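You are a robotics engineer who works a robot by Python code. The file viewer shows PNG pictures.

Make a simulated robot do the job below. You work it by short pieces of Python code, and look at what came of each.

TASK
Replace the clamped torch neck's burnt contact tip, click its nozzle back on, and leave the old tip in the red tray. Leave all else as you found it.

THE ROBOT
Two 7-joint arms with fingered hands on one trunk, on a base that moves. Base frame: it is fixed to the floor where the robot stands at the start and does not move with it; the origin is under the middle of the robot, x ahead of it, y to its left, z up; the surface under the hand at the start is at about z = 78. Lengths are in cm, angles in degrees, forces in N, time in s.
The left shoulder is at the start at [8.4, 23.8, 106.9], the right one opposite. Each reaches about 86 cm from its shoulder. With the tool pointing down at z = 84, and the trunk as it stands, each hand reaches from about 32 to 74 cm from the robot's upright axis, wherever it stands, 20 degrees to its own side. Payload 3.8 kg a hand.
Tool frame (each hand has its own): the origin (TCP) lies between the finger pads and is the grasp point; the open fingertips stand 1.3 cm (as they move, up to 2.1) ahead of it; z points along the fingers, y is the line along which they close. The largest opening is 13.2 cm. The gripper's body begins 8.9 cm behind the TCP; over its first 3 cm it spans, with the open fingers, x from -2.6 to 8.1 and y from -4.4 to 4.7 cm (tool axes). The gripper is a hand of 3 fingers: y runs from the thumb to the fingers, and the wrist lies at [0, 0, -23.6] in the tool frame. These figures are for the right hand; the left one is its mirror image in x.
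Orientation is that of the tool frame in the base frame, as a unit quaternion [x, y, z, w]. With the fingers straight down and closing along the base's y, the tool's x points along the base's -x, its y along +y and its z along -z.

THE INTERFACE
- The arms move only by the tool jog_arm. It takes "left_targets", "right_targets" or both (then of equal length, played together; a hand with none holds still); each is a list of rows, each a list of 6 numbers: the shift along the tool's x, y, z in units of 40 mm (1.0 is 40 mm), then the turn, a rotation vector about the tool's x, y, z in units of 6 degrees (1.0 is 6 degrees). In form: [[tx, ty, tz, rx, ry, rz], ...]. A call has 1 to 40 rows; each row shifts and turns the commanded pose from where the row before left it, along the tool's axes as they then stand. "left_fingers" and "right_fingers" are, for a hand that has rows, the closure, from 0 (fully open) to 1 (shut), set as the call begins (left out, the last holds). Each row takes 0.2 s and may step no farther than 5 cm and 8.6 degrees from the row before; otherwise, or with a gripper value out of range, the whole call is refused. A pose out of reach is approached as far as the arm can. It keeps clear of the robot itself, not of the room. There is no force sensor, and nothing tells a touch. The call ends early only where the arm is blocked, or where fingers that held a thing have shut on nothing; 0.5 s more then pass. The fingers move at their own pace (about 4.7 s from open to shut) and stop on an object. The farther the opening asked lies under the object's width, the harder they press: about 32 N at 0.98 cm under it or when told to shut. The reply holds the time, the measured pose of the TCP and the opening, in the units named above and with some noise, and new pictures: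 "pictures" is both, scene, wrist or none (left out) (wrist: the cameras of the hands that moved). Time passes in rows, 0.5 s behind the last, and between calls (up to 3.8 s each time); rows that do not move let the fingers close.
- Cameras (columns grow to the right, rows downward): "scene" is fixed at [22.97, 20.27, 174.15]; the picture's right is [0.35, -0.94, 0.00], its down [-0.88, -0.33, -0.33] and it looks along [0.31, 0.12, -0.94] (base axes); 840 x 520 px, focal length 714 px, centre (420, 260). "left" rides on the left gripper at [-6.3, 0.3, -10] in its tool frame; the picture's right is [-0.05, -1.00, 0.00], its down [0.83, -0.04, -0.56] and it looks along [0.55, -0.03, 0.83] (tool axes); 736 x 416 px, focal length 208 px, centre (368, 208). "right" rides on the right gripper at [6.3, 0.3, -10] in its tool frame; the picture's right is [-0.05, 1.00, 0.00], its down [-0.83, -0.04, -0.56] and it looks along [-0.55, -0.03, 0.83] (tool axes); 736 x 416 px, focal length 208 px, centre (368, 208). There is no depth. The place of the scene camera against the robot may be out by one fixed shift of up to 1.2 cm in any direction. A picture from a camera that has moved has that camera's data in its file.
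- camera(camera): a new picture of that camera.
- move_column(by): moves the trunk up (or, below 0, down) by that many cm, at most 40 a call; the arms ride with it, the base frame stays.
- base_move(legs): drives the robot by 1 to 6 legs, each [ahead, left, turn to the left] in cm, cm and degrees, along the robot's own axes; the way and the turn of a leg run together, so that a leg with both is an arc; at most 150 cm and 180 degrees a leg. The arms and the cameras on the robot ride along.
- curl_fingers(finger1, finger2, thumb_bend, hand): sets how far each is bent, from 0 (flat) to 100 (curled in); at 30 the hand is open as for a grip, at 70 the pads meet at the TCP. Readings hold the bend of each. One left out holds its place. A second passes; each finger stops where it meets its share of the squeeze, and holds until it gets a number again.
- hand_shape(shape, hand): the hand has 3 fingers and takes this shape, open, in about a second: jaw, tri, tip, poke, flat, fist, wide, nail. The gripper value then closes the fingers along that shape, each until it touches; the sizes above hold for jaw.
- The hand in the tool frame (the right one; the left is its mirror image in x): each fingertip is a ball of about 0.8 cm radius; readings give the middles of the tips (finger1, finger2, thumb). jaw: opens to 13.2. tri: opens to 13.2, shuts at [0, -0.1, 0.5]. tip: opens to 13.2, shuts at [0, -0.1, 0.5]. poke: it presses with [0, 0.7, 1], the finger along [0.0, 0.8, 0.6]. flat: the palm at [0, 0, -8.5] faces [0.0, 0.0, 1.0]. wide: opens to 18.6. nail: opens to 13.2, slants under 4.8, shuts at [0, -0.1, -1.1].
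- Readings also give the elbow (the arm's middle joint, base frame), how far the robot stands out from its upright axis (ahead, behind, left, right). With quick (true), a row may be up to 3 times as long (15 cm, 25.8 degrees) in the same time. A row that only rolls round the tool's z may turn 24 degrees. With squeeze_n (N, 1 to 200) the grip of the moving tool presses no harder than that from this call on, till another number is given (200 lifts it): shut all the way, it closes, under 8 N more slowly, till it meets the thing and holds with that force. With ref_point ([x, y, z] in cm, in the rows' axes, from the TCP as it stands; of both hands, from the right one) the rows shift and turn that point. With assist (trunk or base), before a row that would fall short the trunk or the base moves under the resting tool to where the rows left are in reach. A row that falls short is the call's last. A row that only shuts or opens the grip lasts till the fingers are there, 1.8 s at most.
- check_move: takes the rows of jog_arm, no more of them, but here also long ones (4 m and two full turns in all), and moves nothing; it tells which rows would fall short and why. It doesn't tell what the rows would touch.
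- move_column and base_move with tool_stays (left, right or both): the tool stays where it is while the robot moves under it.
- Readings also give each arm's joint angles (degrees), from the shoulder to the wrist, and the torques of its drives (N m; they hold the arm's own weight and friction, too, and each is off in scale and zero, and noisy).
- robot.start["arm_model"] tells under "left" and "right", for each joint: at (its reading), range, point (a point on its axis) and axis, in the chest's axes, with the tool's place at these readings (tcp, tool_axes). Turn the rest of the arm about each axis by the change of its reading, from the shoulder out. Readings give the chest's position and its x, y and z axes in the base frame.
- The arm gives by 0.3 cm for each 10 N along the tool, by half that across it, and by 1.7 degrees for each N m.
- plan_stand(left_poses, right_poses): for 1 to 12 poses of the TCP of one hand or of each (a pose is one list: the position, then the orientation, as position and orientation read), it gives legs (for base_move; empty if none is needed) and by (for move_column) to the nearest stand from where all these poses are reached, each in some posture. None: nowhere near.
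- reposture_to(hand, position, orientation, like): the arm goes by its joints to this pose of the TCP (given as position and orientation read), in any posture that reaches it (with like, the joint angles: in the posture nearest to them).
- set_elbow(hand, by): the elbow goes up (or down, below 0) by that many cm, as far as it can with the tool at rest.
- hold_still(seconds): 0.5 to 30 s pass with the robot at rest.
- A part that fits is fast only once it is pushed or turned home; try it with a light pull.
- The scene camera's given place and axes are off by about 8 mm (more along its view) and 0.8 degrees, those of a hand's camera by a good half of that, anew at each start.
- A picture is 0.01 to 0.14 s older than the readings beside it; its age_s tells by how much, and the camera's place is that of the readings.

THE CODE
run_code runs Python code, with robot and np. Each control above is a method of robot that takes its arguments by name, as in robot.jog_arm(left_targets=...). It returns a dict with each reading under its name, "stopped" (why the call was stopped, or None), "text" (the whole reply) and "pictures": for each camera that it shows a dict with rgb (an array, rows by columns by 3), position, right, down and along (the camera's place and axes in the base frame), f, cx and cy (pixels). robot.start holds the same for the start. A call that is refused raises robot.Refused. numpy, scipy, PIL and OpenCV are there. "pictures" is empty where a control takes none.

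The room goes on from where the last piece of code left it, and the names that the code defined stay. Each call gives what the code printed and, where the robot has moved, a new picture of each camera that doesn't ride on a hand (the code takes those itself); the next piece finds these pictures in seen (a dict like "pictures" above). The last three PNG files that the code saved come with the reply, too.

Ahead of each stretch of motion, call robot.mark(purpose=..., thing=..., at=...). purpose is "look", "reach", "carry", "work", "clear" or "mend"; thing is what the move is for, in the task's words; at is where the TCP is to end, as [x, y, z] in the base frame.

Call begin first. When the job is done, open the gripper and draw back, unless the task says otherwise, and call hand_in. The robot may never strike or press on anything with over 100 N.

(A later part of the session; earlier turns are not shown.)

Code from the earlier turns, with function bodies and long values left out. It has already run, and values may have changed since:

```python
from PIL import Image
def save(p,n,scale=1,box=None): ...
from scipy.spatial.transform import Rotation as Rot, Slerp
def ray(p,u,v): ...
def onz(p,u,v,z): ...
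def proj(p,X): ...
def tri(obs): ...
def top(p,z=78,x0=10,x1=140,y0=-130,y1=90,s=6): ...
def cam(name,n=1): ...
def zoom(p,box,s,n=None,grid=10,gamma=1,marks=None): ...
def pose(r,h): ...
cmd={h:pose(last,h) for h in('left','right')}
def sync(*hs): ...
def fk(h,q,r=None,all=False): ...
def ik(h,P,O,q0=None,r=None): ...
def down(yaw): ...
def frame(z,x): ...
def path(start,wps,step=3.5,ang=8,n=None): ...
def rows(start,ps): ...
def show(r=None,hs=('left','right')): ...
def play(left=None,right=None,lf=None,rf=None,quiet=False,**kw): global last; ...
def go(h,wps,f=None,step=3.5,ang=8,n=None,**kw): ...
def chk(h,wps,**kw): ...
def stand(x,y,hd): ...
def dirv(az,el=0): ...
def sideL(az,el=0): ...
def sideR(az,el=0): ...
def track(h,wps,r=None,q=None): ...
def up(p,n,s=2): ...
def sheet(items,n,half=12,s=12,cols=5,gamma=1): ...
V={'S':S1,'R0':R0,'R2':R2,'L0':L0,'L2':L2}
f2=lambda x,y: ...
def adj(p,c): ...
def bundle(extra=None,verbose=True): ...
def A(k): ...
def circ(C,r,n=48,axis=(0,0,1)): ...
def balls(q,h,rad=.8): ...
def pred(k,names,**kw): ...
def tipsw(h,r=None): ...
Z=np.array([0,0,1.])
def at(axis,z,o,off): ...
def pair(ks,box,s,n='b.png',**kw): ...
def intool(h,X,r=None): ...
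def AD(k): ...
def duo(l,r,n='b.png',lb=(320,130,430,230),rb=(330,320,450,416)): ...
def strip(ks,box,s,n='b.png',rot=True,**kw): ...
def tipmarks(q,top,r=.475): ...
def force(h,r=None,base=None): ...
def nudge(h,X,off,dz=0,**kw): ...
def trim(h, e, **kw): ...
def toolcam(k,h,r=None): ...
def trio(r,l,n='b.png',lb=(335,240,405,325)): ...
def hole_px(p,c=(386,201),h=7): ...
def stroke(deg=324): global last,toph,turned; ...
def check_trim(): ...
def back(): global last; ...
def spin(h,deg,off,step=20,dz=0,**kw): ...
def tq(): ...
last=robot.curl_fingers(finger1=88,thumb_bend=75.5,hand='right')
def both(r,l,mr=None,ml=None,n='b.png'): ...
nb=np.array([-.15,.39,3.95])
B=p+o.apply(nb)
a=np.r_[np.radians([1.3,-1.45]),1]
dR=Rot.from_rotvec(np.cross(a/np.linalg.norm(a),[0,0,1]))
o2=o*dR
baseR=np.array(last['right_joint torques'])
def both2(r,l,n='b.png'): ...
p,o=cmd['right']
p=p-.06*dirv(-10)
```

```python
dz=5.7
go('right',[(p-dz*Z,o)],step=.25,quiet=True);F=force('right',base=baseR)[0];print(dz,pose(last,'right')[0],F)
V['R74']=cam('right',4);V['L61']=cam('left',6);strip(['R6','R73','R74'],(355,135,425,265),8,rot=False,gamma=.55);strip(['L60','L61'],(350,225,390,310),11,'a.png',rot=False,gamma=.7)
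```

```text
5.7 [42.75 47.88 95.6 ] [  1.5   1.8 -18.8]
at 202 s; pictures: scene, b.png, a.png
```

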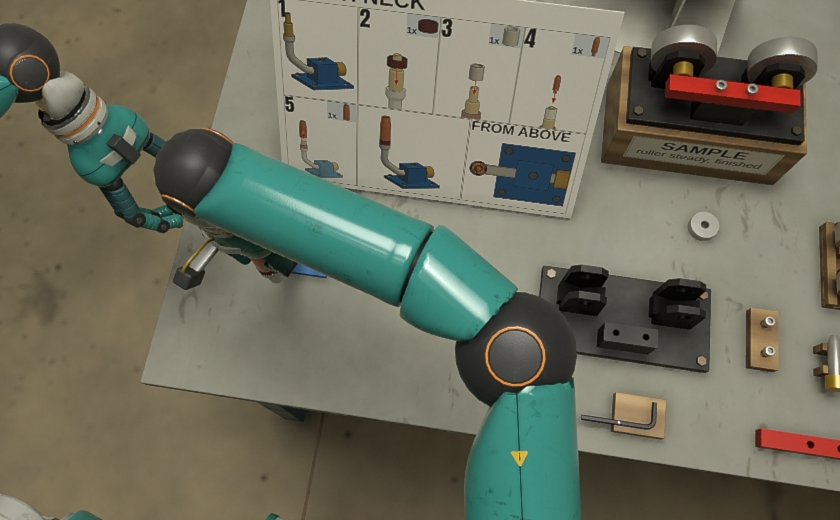

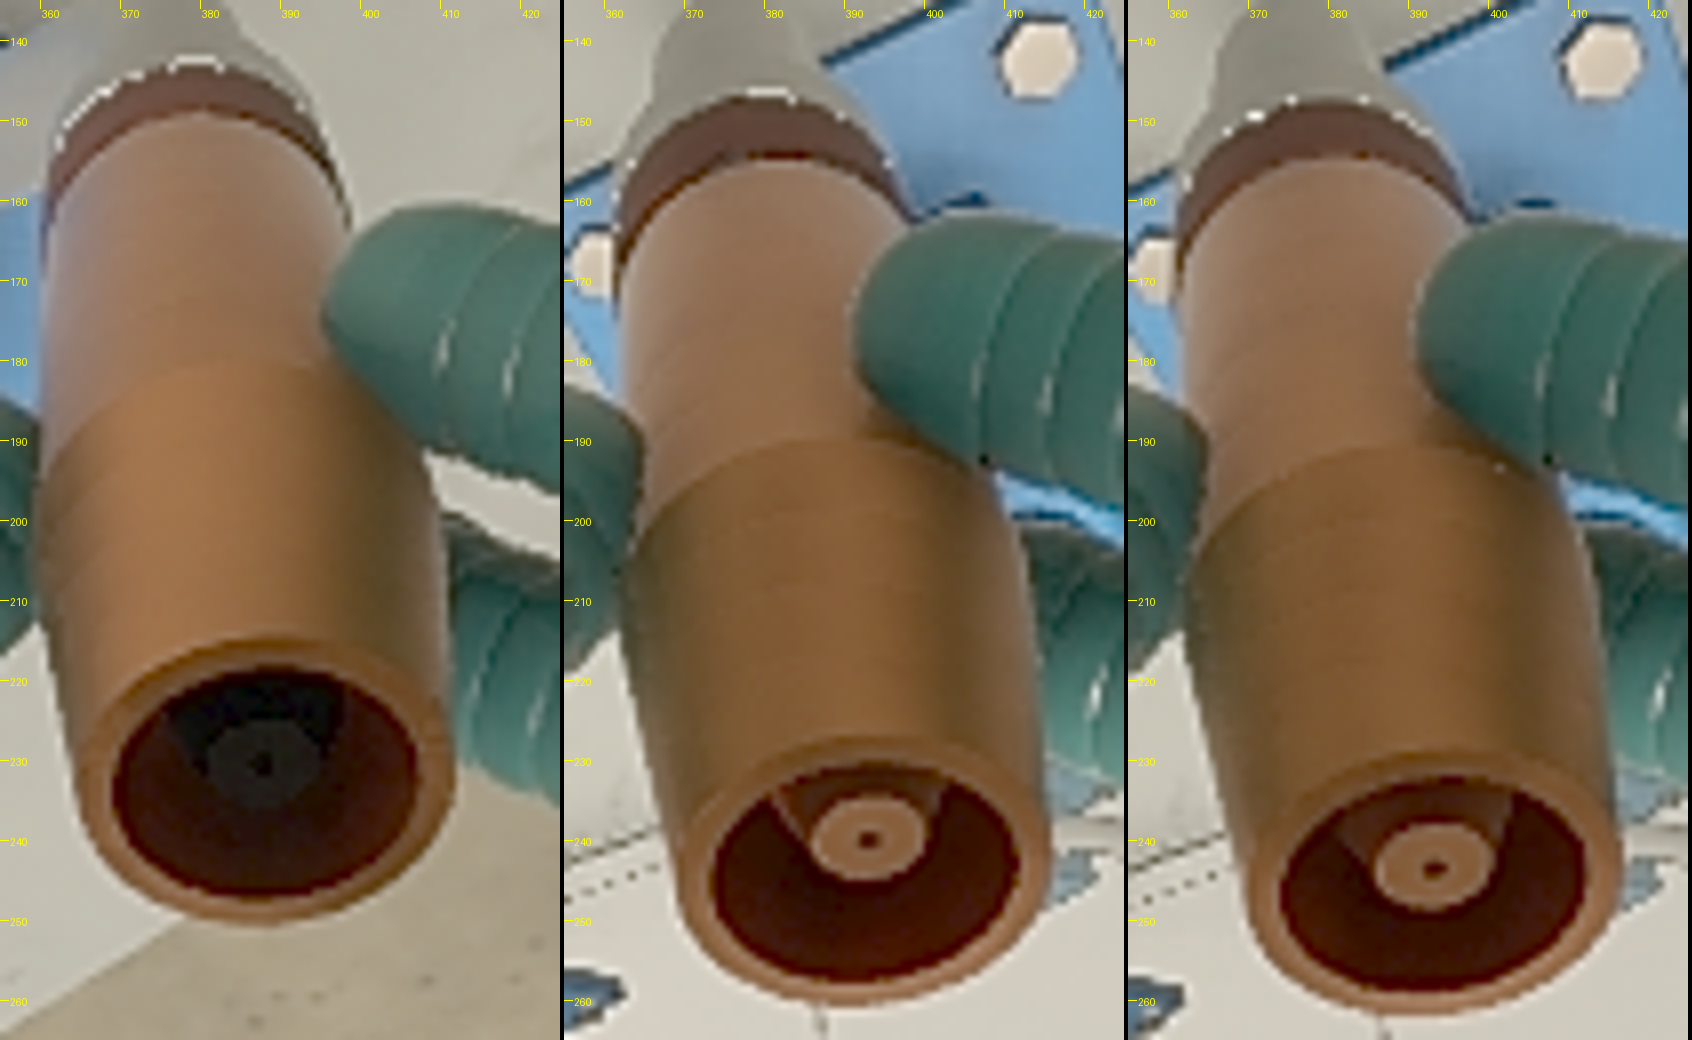

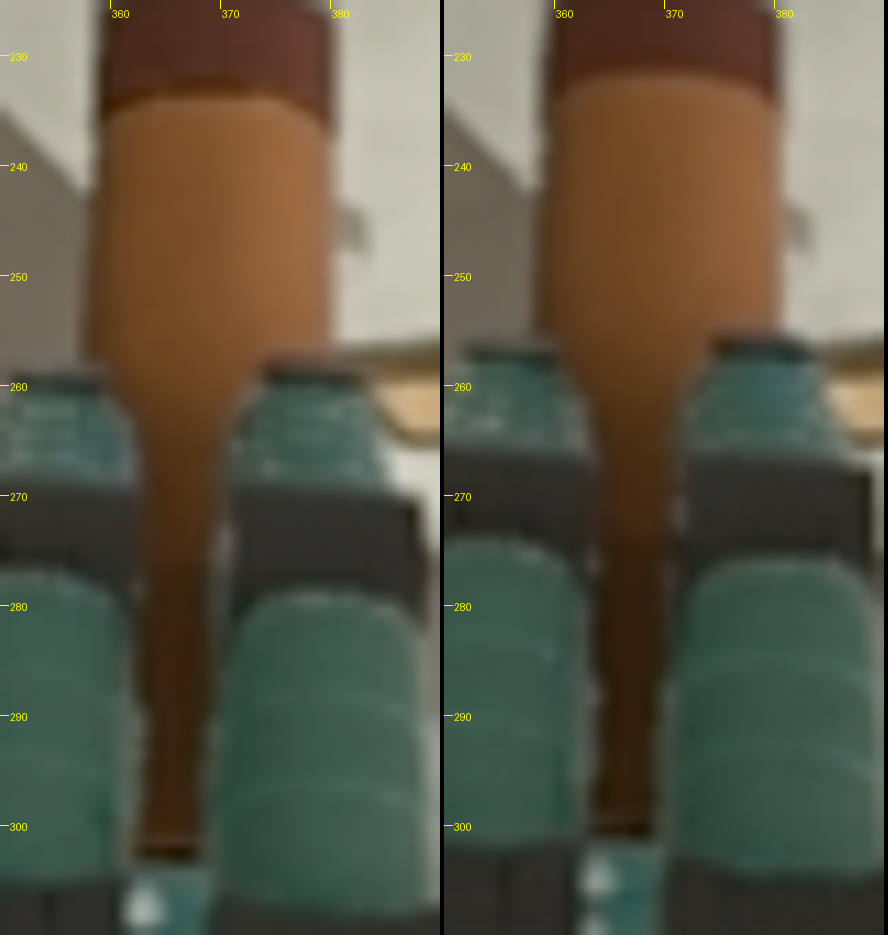

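```python
go('right',[(p-6.0*Z,o)],step=.3,quiet=True);print(pose(last,'right')[0],force('right',base=baseR)[0]);V['R75']=cam('right',4);V['L62']=cam('left',6)
go('right',[(p-4.6*Z,o)],step=.35,quiet=True);print(pose(last,'right')[0],force('right',base=baseR)[0]);V['R76']=cam('right',4);V['L63']=cam('left',6)
strip(['R74','R75','R76'],(355,135,425,270),8,rot=False,gamma=.55);strip(['L61','L62','L63'],(350,225,390,310),11,'a.png',rot=False,gamma=.7)
```

```text
[42.67 47.86 95.6 ] [  1.5   2.4 -23.1]
[42.81 47.92 95.68] [ 1.4  0.8 -1.1]
at 204 s; pictures: scene, b.png, a.png
```

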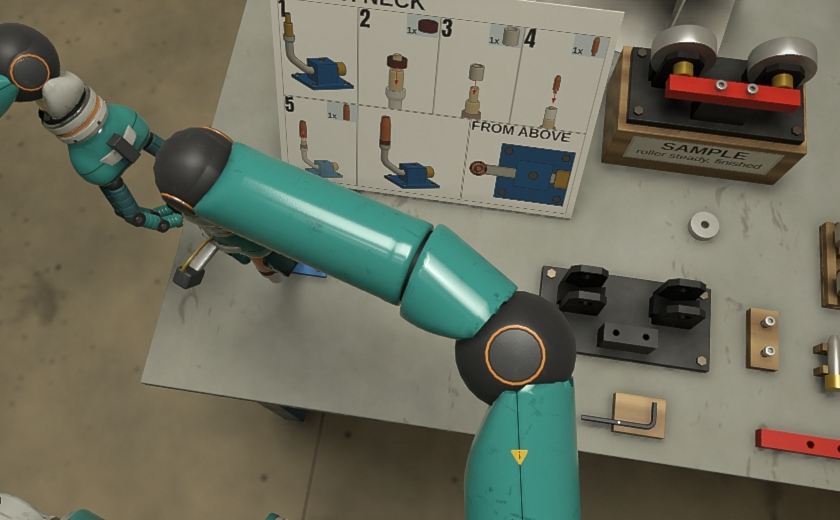

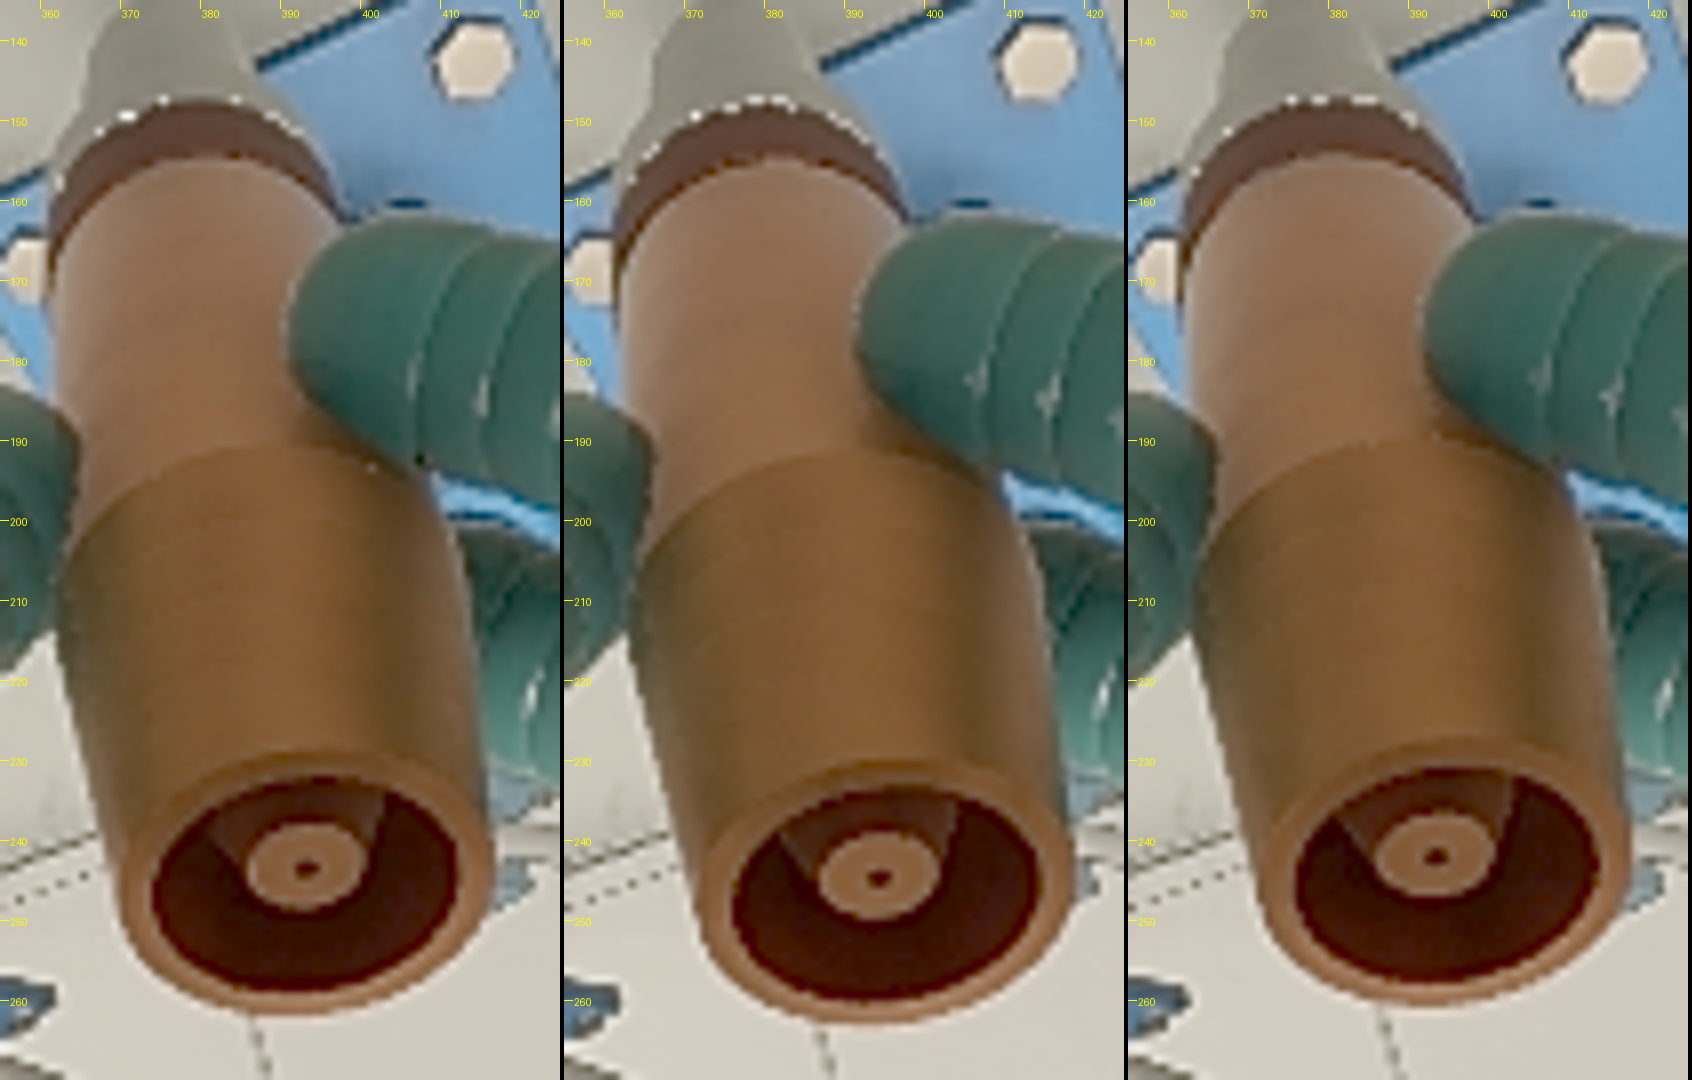

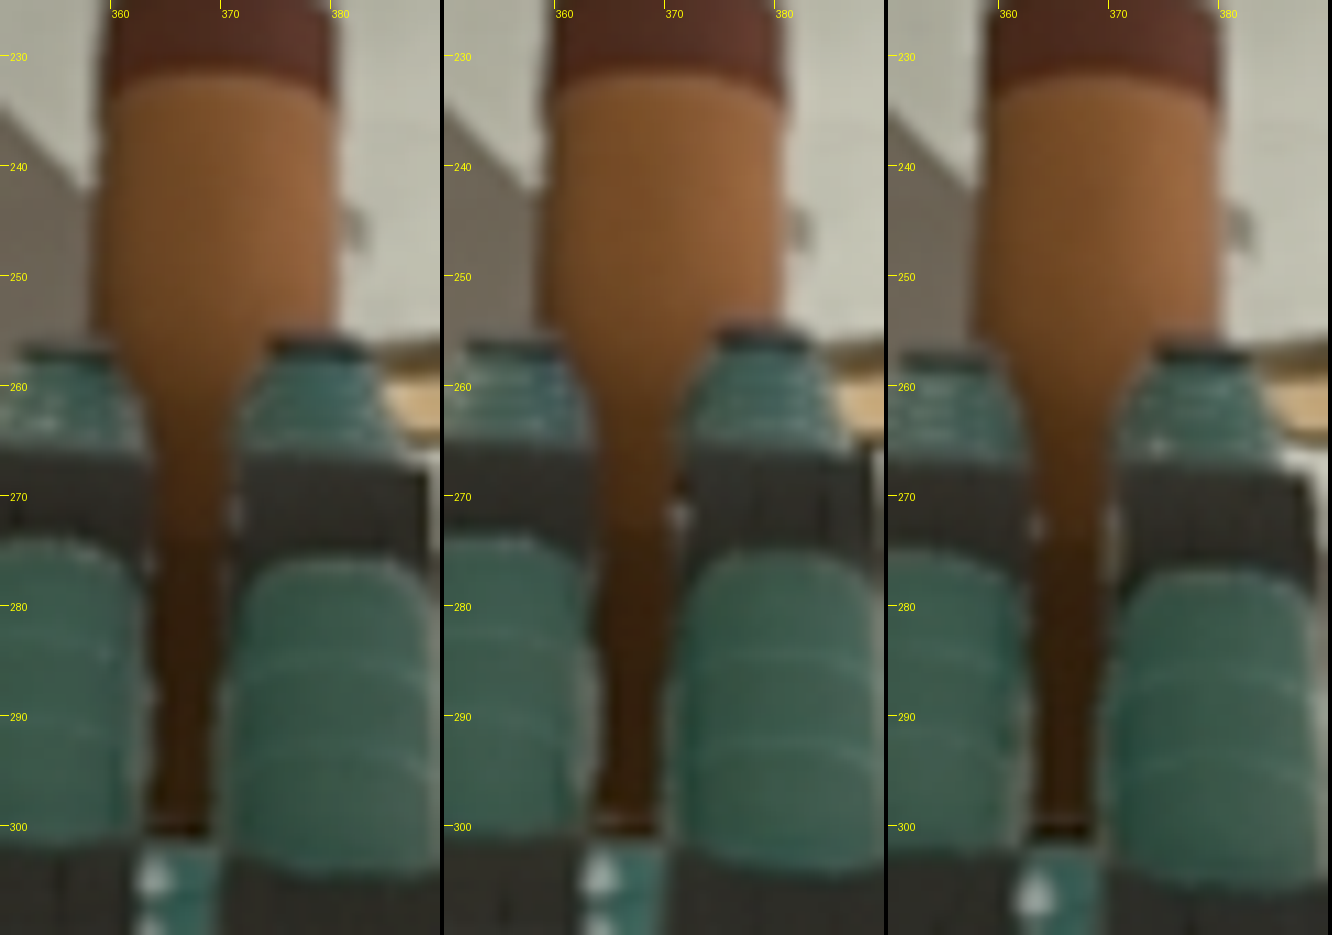

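```python
go('right',[(p-4.22*Z,o)],step=.2,quiet=True);print(pose(last,'right')[0],force('right',base=baseR)[0]);V['R77']=cam('right',4);V['L64']=cam('left',6)
strip(['R76','R77'],(355,135,425,270),7,rot=False,gamma=.55);strip(['L63','L64'],(350,225,390,310),9,'a.png',rot=False,gamma=.7)
# tray from earlier pictures
zoom(V['R3'],(432,283,474,323),16,'c.png',grid=5)
for uv in[(1308,243),(1422,160),(1425,350)]: print(onz(A('L38'),*f2(*uv),81.5),onz(A('L38'),*f2(*uv),78.2))
```

```text
[42.79 47.89 95.76] [ 1.  -1.7  6.2]
[83.035 67.716 81.5  ] [87.886 69.06  78.2  ]
[91.961 72.347 81.5  ] [97.978 74.296 78.2  ]
[87.571 60.04  81.5  ] [93.014 60.382 78.2  ]
at 204 s; pictures: scene, b.png, a.png, c.png
```

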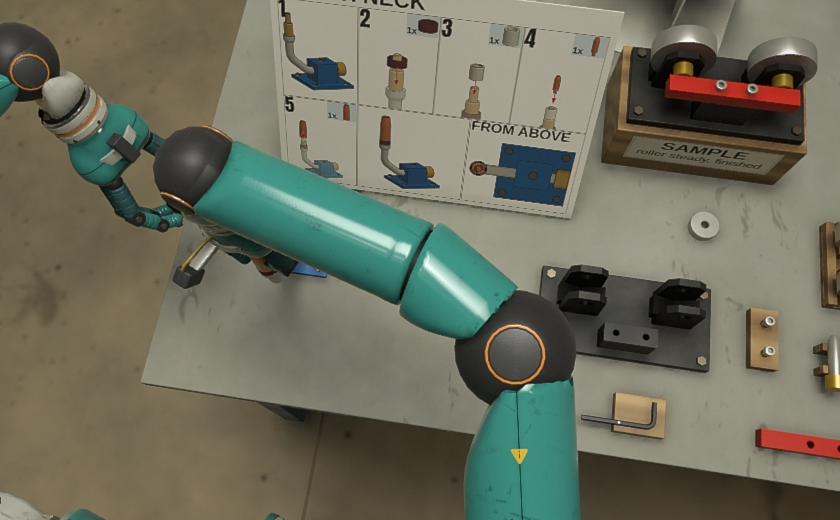

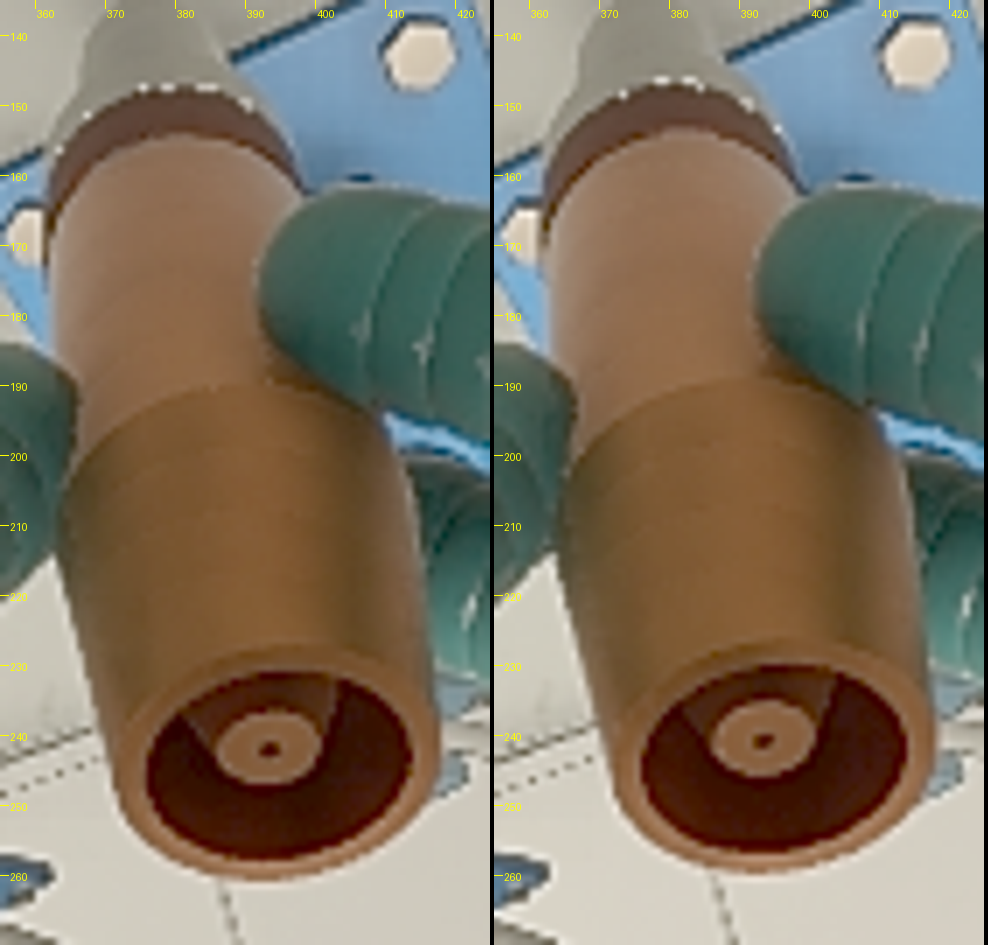

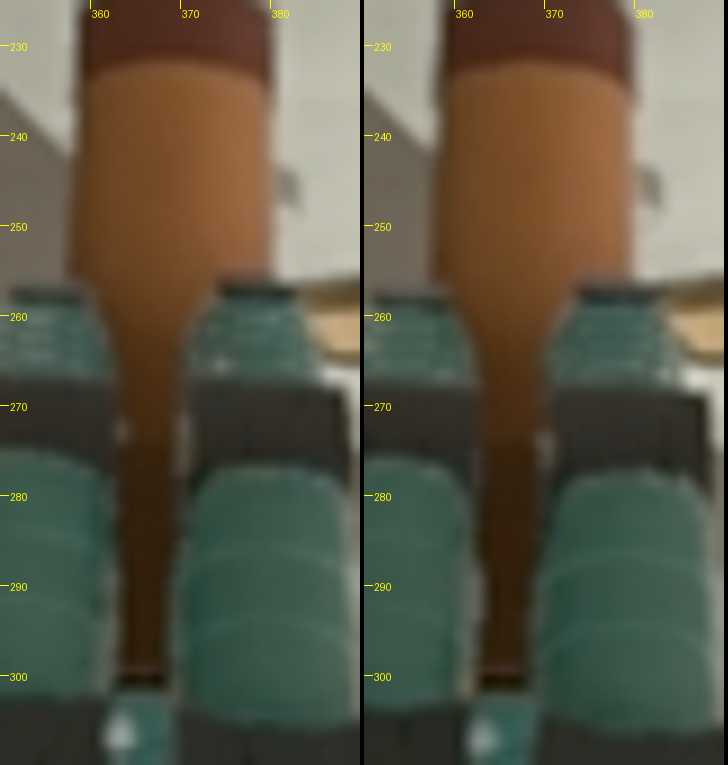

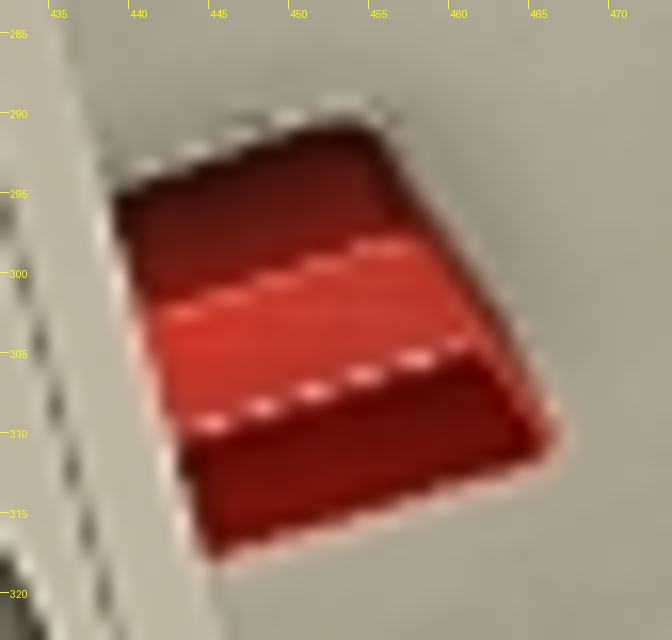

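```python
robot.mark(purpose='clear',thing='nozzle',at=[35,25,112])
go('right',[(p-4.55*Z,o)],f=.62,n=[2],quiet=True)
go('right',[(p-4.55*Z,o)],f=.62,n=[1],quiet=True) if last['right_finger_gap']<3.3 else None
print(last['right_finger_gap'])
chk('right',[(p+2.5*Z,down(-10)),([41,42,108],down(-5)),([36,27,111],down(0))])
go('right',[(p+2.5*Z,down(-10))],step=2,quiet=True);V['R78']=cam('right',4)
go('right',[([41,42,108],down(-5)),([36,27,111],down(0))],f=0)
V['L65']=cam('left',6);up(V['L65'],'L.png');strip(['L37','L65'],(345,150,410,215),9,'a.png',rot=False,gamma=.6);strip(['R4','R78'],(345,115,405,200),10,'b.png',rot=False,gamma=.7)
print('tray rim corner',tri([(A('R3'),466.5,311),(A('L38'),*f2(1422,160))]))
print('card top',tri([(A('S'),624,12),(A('R2'),*f2(864,90))]))
print('cable',[onz(A('L38'),*f2(*uv),0) for uv in[(1200,50),(1290,150)]],onz(A('R5'),*f2(893,215),0))
```

```text
3.36
every row is in reach
right fingertips at the last pose, as now bent (base frame): [[34.8, 30.0, 110.4], [37.2, 30.5, 110.4], [36.0, 24.2, 110.5]]
t 208.5 stopped None chest [4.11, 29.93, 107.28] base [0.04, 29.79, 0.4]
right [ 36.08  26.97 110.91] err [ 0.08 -0.03 -0.09] rot err [ 0.115 -0.115 -0.573] gap 13.13 bend [30.0, 30.0, 30.0]
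   tips [[1.16, 7.38, 0.56], [-1.23, 7.38, 0.52], [0.03, -7.6, 0.36]] 
   q [142.8, 51.5, -65.4, 105.0, 125.4, -103.6, 3.3] tau [12.14, 2.03, 5.5, -3.22, 0.26, -0.12, -0.15] elbow [34.96, -1.55, 125.64]
tray rim corner (array([98.541, 74.469, 77.993]), [array([-0.091, -0.334]), array([-1.133,  0.471])])
card top (array([ 82.682,  18.388, 104.707]), [array([-0.015, -0.016]), array([-0.011, -0.006])])
cable [array([192.159, 163.466,   0.   ]), array([206.96 , 128.463,   0.   ])] [195.36  170.666   0.   ]
at 208 s; pictures: scene, L.png, a.png, b.png
```

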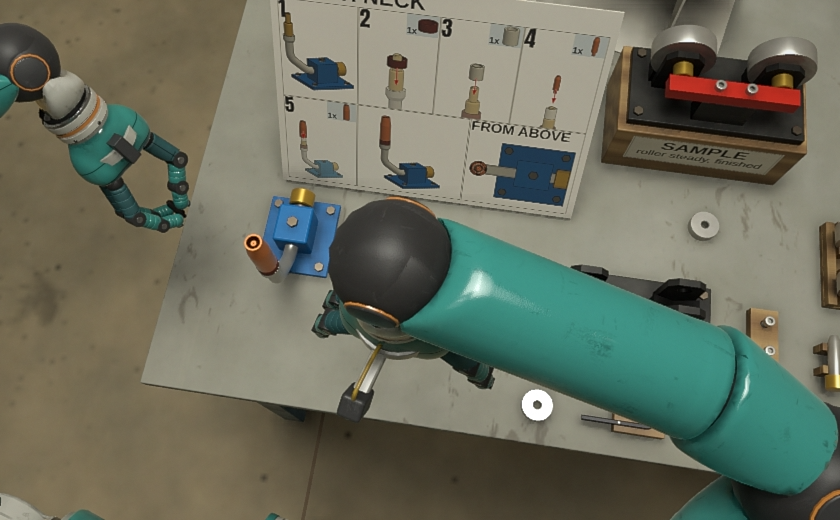

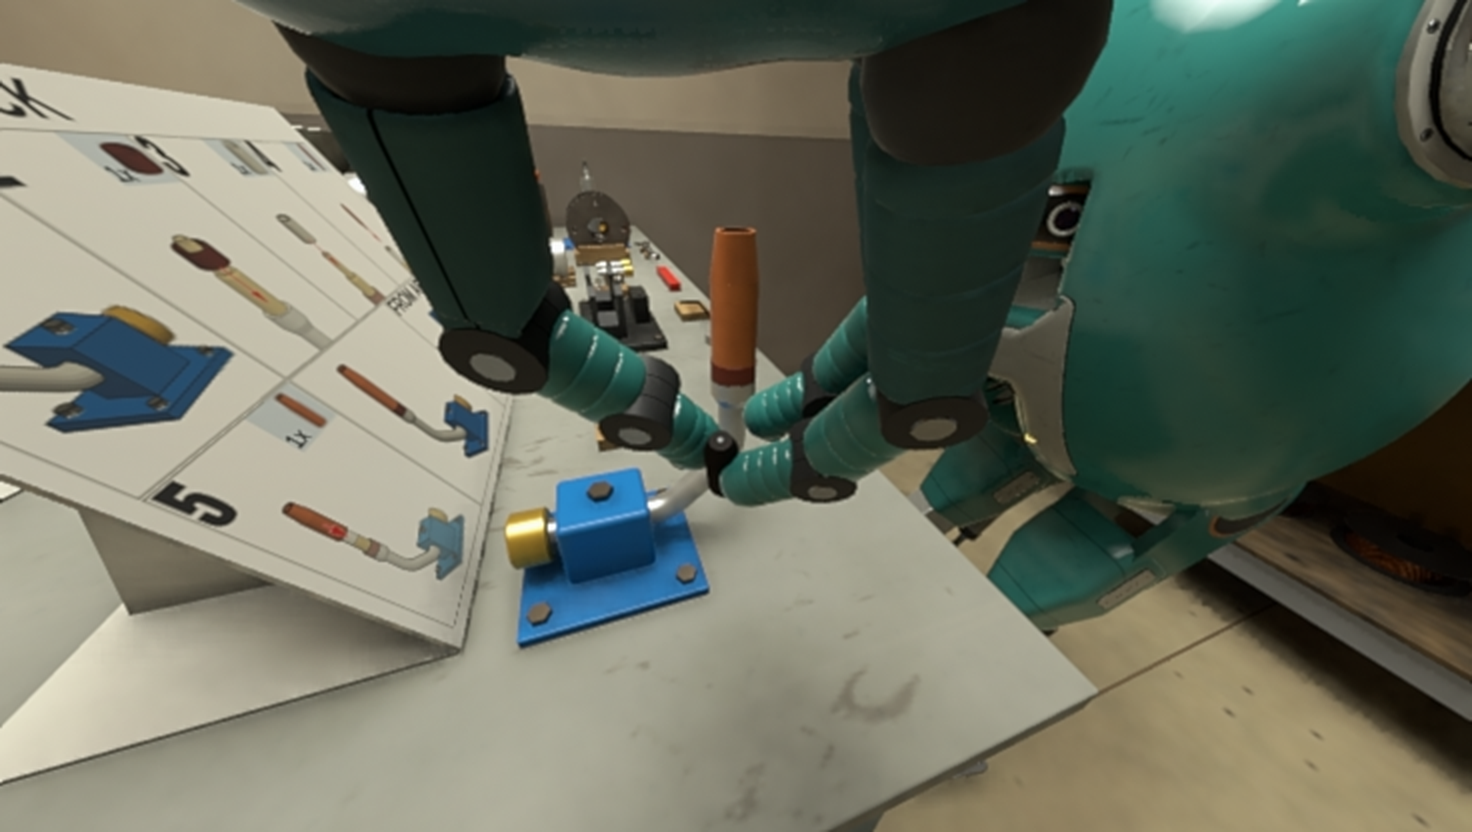

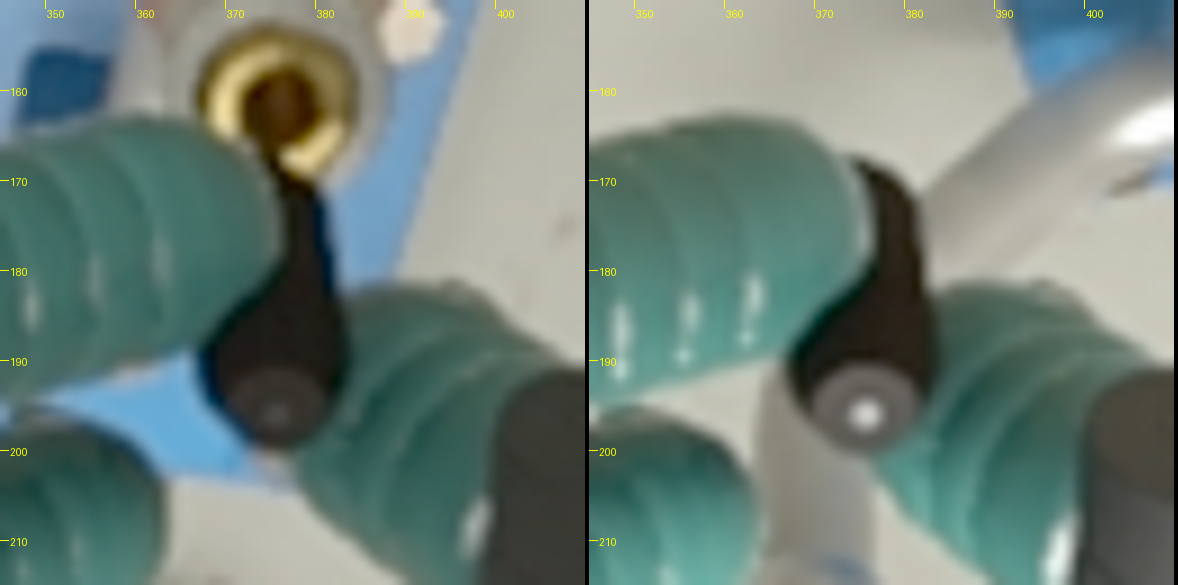

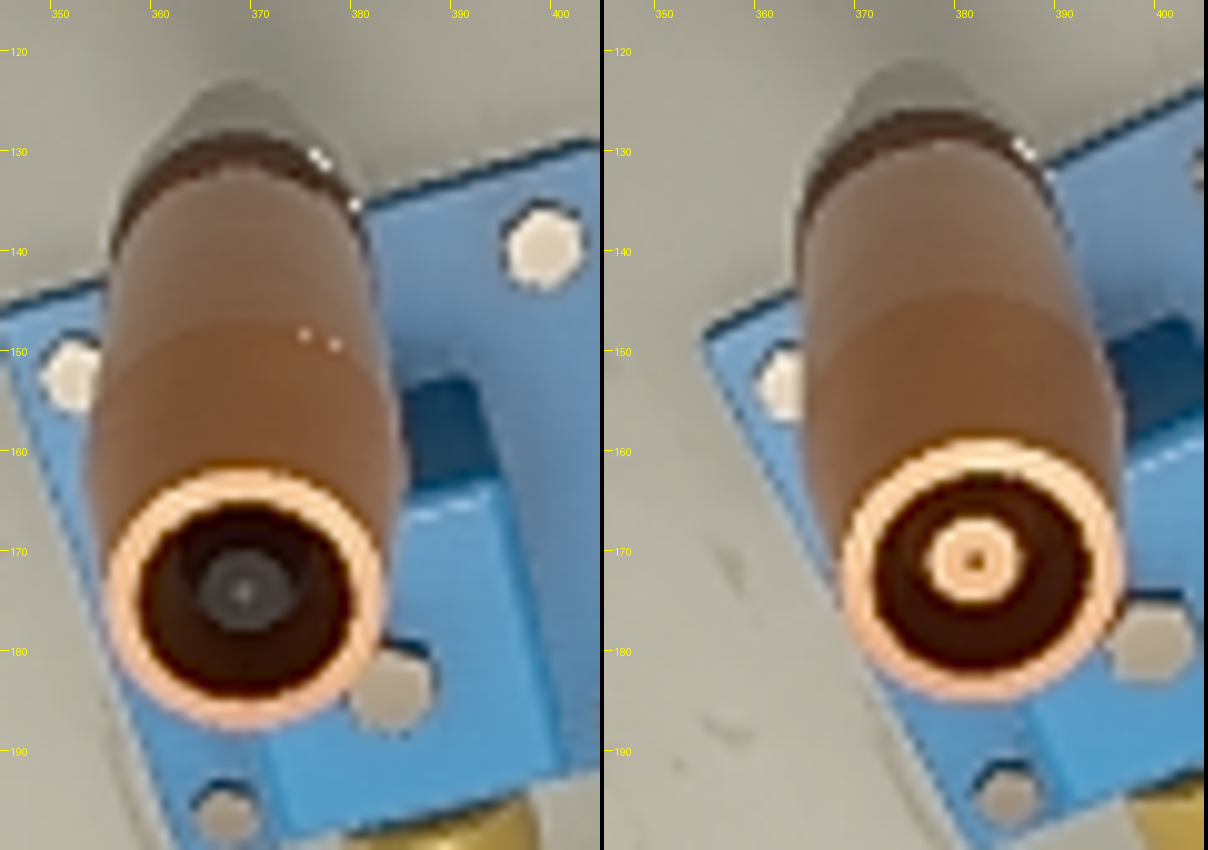

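```python
def leg(a,b):
    th=np.radians(b[2]-a[2]);d=Rot.from_euler('z',-a[2],degrees=True).apply([b[0]-a[0],b[1]-a[1],0])[:2]
    M=np.eye(2) if abs(th)<1e-6 else np.array([[np.sin(th),-(1-np.cos(th))],[1-np.cos(th),np.sin(th)]])/th
    return [float(x) for x in np.r_[np.linalg.solve(M,d),b[2]-a[2]].round(1)]
b0=last['robot x, y, heading'];b1=(-4,87,-20);b2=(48,104,-55)
legs=[leg(b0,b1),leg(b1,b2)];print(legs)
robot.mark(purpose='carry',thing='old tip',at=[99,84.5,94.6])
last=robot.base_move(legs=legs);sync();show()
V['L66']=cam('left',4);V['R79']=cam('right',4);up(V['L66'],'L.png');up(V['R79'],'R.png')
```

```text
[[-13.8, 56.0, -20.4], [31.4, 45.9, -35.0]]
t 218.5 stopped None chest [52.3, 102.03, 107.36] base [50.19, 105.7, -55.6]
left [100.94  85.36  94.59] err [0. 0. 0.] rot err [0. 0. 0.] gap 0.52 bend [69.0, 64.0, 72.0]
   tips [[-1.25, 1.19, 0.28], [1.16, 1.67, 0.47], [0.0, -0.53, 0.22]] 
   q [-20.9, 124.5, 44.7, 96.9, -39.7, 73.6, 8.8] tau [9.09, 4.36, 5.89, -2.7, 0.35, -0.07, -0.06] elbow [102.6, 117.93, 120.86]
right [ 67.92  74.08 110.76] err [0. 0. 0.] rot err [0. 0. 0.] gap 13.13 bend [30.0, 30.0, 30.0]
   tips [[1.16, 7.38, 0.56], [-1.23, 7.38, 0.52], [0.03, -7.6, 0.36]] 
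   q [142.8, 51.3, -65.5, 104.8, 125.4, -103.7, 3.3] tau [11.36, 2.62, 5.78, -3.13, 0.22, -0.05, -0.13] elbow [44.15, 58.64, 125.86]
at 219 s; pictures: scene, L.png, R.png
```

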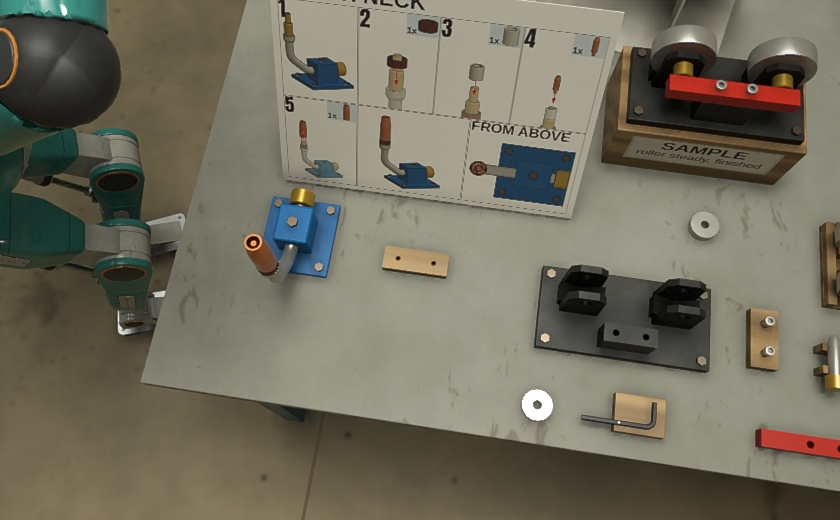

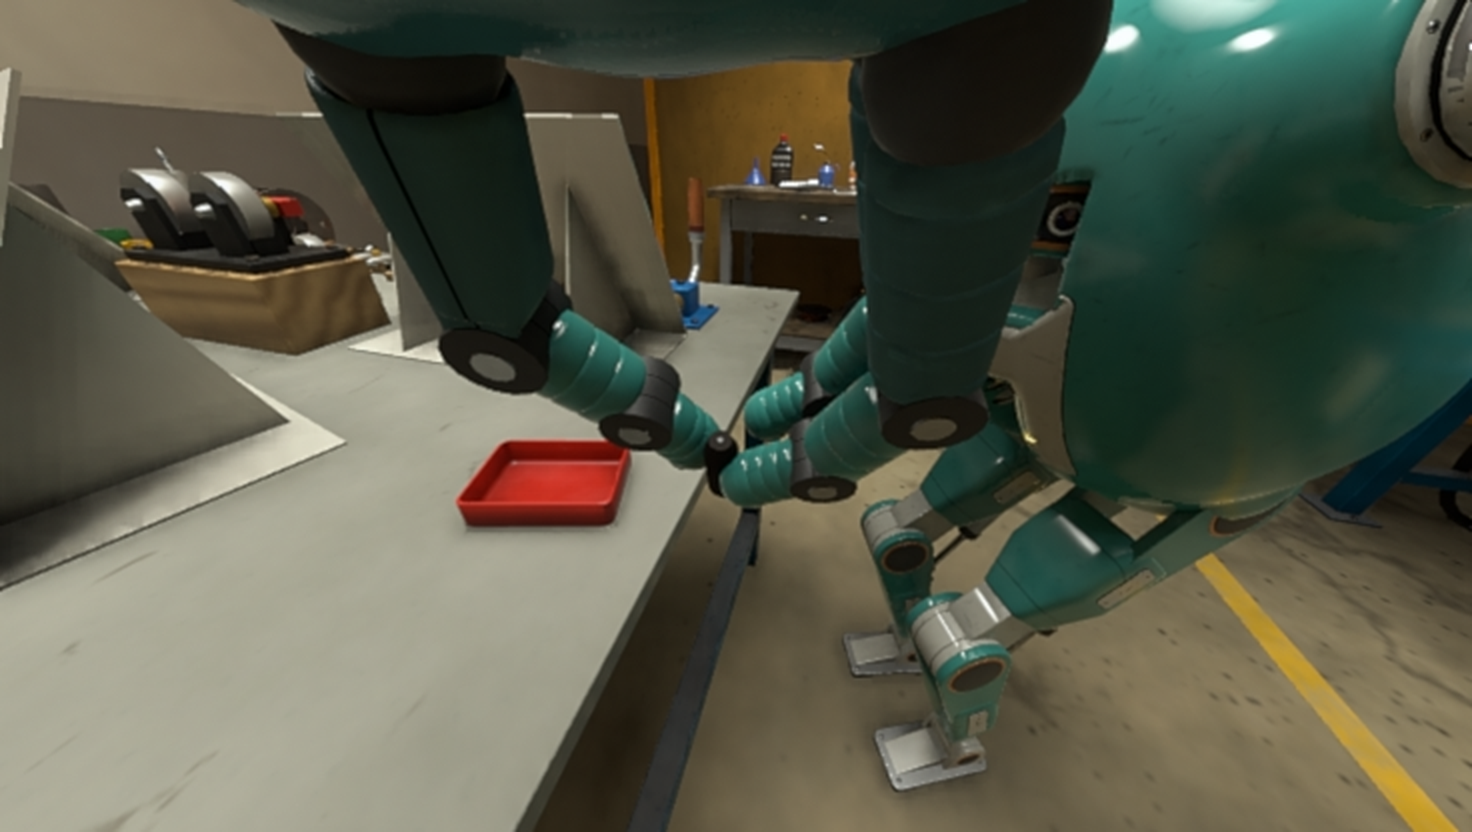

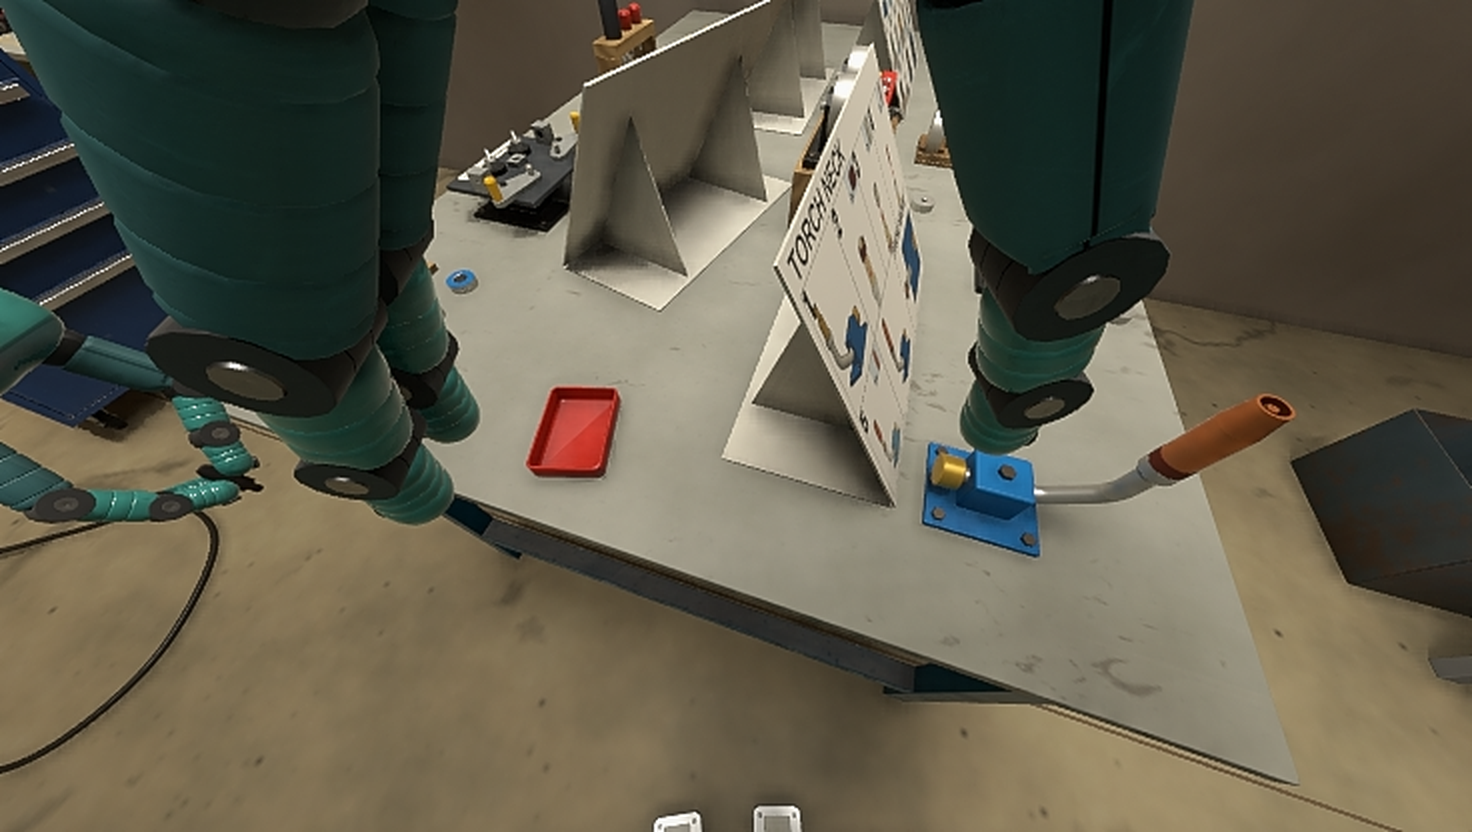

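```python
cs=[]
for r,l in[((528,467),(611,503)),((555,389),(459,503)),((620,389),(504,441))]:
    X,res=tri([(A('R79'),*f2(*r)),(A('L66'),*f2(*l))]);print(X,res);cs.append(X)
TC_=(cs[0]+cs[2])/2;print('centre',TC_)
print('check neck',tri([(A('R79'),*f2(1276,407)),(A('L66'),*f2(694,179))]))
oT=frame(dirv(-65,-72),dirv(205))
wps=[([TC_[0]+1,TC_[1]+4,89],oT),([TC_[0],TC_[1]+.6,83.5],oT)]
track('left',wps);chk('left',wps)
```

```text
[93.837 72.729 80.577] [array([ 0.02 , -0.118]), array([0.167, 0.061])]
[98.977 63.537 80.554] [array([0.019, 0.262]), array([-0.46 , -0.186])]
[92.381 59.473 80.43 ] [array([0.017, 0.305]), array([-0.421, -0.202])]
centre [93.109 66.101 80.503]
check neck (array([43.079, 48.008, 98.653]), [array([-0.011,  1.158]), array([-0.378, -0.301])])
   left [94.109 70.101 89.   ] [-55. 147.  87. 104. -91.  68.  56.] worst 0.03 elbow [102. 104. 117.]
   left [93.109 66.701 83.5  ] [ -65.  147.   90.  105. -100.   61.   58.] worst 3.62 elbow [103. 105. 113.]
left hand would fall short: row 6, 7, 8 (row 6: joint 2 at its end (1 is at the shoulder); short by 0.4 cm and 1.0 degrees; another posture of the arm reaches the last pose; with assist the robot looks for a place from which the rows are in reach)
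left fingertips at the last pose, as now bent (base frame): [[93.7, 68.2, 82.8], [91.4, 67.6, 82.5], [93.3, 66.2, 83.3]]
at 219 s; pictures: scene
```

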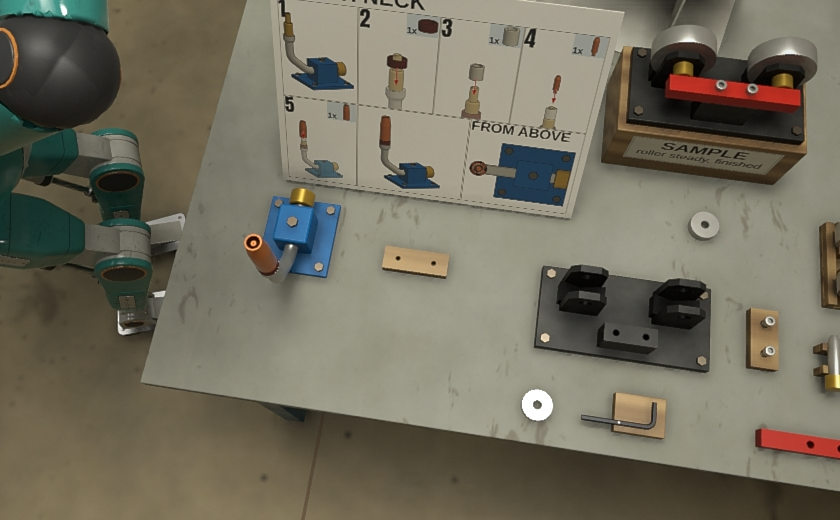

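```python
offE=np.array([-.75,.4,2.3])
for name,oT in[('same',cmd['left'][1]),('15',frame(dirv(205,-75),dirv(205))),('down',down(25))]:
    e=np.array([TC_[0],TC_[1],78.6])-oT.apply(offE)
    wps=[(e+[1,3,8],oT),(e+[0,0,3],oT),(e,oT)];print(name,e);chk('left',wps)
```

```text
same [93.537 65.852 81.002]
left hand would fall short: row 6, 7, 8, 9 (row 6: joint 2 at its end (1 is at the shoulder); short by 2.2 cm and 0.0 degrees; another posture of the arm reaches the last pose; with assist the robot looks for a place from which the rows are in reach)
left fingertips at the last pose, as now bent (base frame): [[93.9, 67.4, 80.2], [91.6, 66.9, 81.0], [93.6, 65.4, 80.7]]
15 [93.161 65.684 81.016]
left hand would fall short: row 5, 6, 7, 8, 9 (row 5: joint 2 at its end (1 is at the shoulder); short by 0.5 cm and 0.0 degrees; another posture of the arm reaches the last pose; with assist the robot looks for a place from which the rows are in reach)
left fingertips at the last pose, as now bent (base frame): [[93.6, 67.3, 80.4], [91.2, 66.7, 80.8], [93.3, 65.2, 80.7]]
down [92.598 65.421 80.9  ]
left hand would fall short: row 5, 6, 7, 8, 9 (row 5: joint 2 at its end (1 is at the shoulder); short by 2.7 cm and 3.0 degrees; another posture of the arm reaches the last pose; with assist the robot looks for a place from which the rows are in reach)
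left fingertips at the last pose, as now bent (base frame): [[93.1, 67.0, 80.6], [90.8, 66.5, 80.4], [92.8, 65.0, 80.6]]
at 219 s; pictures: scene
```

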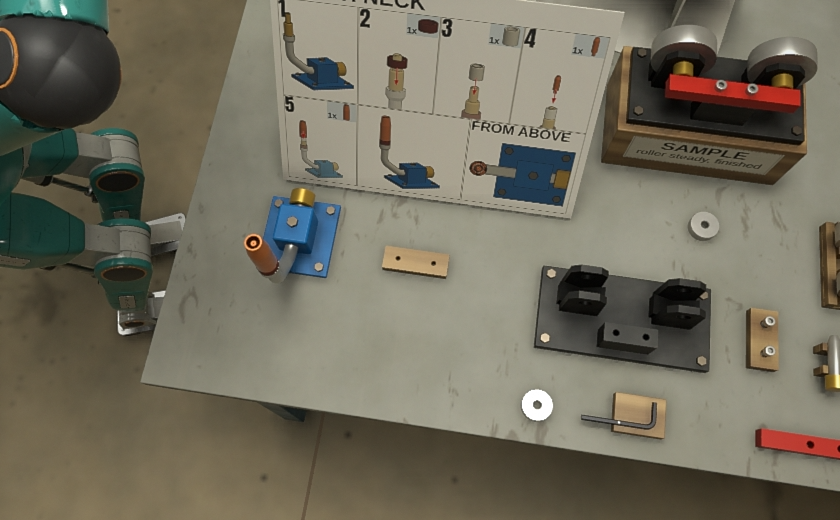

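```python
oT=frame(dirv(205,-75),dirv(205));e=np.array([TC_[0],TC_[1],78.6])-oT.apply(offE);Pm=e+[1,3,9]
q0=np.array(last['left_joint angles'])
for seed in([40,100,-10,85,-55,65,15],[70,90,-45,85,-60,65,15],[95,80,-65,85,-60,65,15]):
    q,err=ik('left',Pm,oT,seed);print(q.round(1),round(err,3))
    for s in np.linspace(0,1,6):
        P,O,pts=fk('left',q0+(q-q0)*s,all=True);print('   ',P.round(1),O.apply([0,0,1]).round(2),'elbow',pts[3].round(0))
    track('left',[(e,oT)],q=q)
```

```text
[ 92.8  58.  -43.3  90.2 -86.7  98.5  42.6] 0.001
    [100.8  85.3  94.6] [-0.38 -0.17 -0.91] elbow [102. 118. 121.]
    [107.9  90.2  95.6] [-0.29 -0.29 -0.91] elbow [102. 124. 117.]
    [110.1  91.   92.3] [-0.31 -0.35 -0.88] elbow [104. 125. 110.]
    [107.8  85.9  88.4] [-0.39 -0.32 -0.86] elbow [105. 121. 103.]
    [101.8  77.2  87.3] [-0.4  -0.22 -0.89] elbow [106. 111. 101.]
    [94.2 68.7 90. ] [-0.23 -0.11 -0.97] elbow [104.  99. 104.]
   left [93.161 65.684 81.016] [ 88.  51. -48.  84. -94.  90.  39.] worst 0.00 elbow [103.  98. 100.]
[101.5  63.5 -58.7  90.5 -78.4  89.1  41.4] 0.001
    [100.8  85.3  94.6] [-0.38 -0.17 -0.91] elbow [102. 118. 121.]
    [107.8  89.7  95.4] [-0.29 -0.3  -0.91] elbow [102. 124. 117.]
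    [109.7  89.8  92.3] [-0.32 -0.37 -0.87] elbow [104. 125. 111.]
    [107.   84.4  88.6] [-0.4  -0.34 -0.85] elbow [106. 120. 105.]
    [100.9  76.1  87.7] [-0.41 -0.23 -0.88] elbow [107. 111. 104.]
    [94.2 68.7 90. ] [-0.23 -0.11 -0.97] elbow [105. 100. 108.]
   left [93.161 65.684 81.016] [ 96.  56. -63.  85. -85.  81.  39.] worst 0.00 elbow [103.  98. 104.]
[110.9  66.6 -73.7  90.8 -71.3  81.4  39.3] 0.0
    [100.8  85.3  94.6] [-0.38 -0.17 -0.91] elbow [102. 118. 121.]
    [107.7  89.3  95.2] [-0.3  -0.31 -0.9 ] elbow [102. 124. 118.]
    [109.3  88.9  92. ] [-0.34 -0.39 -0.86] elbow [104. 125. 112.]
    [106.   82.9  88.6] [-0.43 -0.36 -0.83] elbow [106. 120. 107.]
    [99.7 75.  87.8] [-0.44 -0.24 -0.87] elbow [107. 110. 106.]
    [94.2 68.7 90. ] [-0.23 -0.11 -0.97] elbow [105. 101. 112.]
   left [93.161 65.684 81.016] [105.  59. -77.  85. -77.  73.  38.] worst 0.00 elbow [104.  98. 108.]
at 219 s; pictures: none, as the robot has not moved
```

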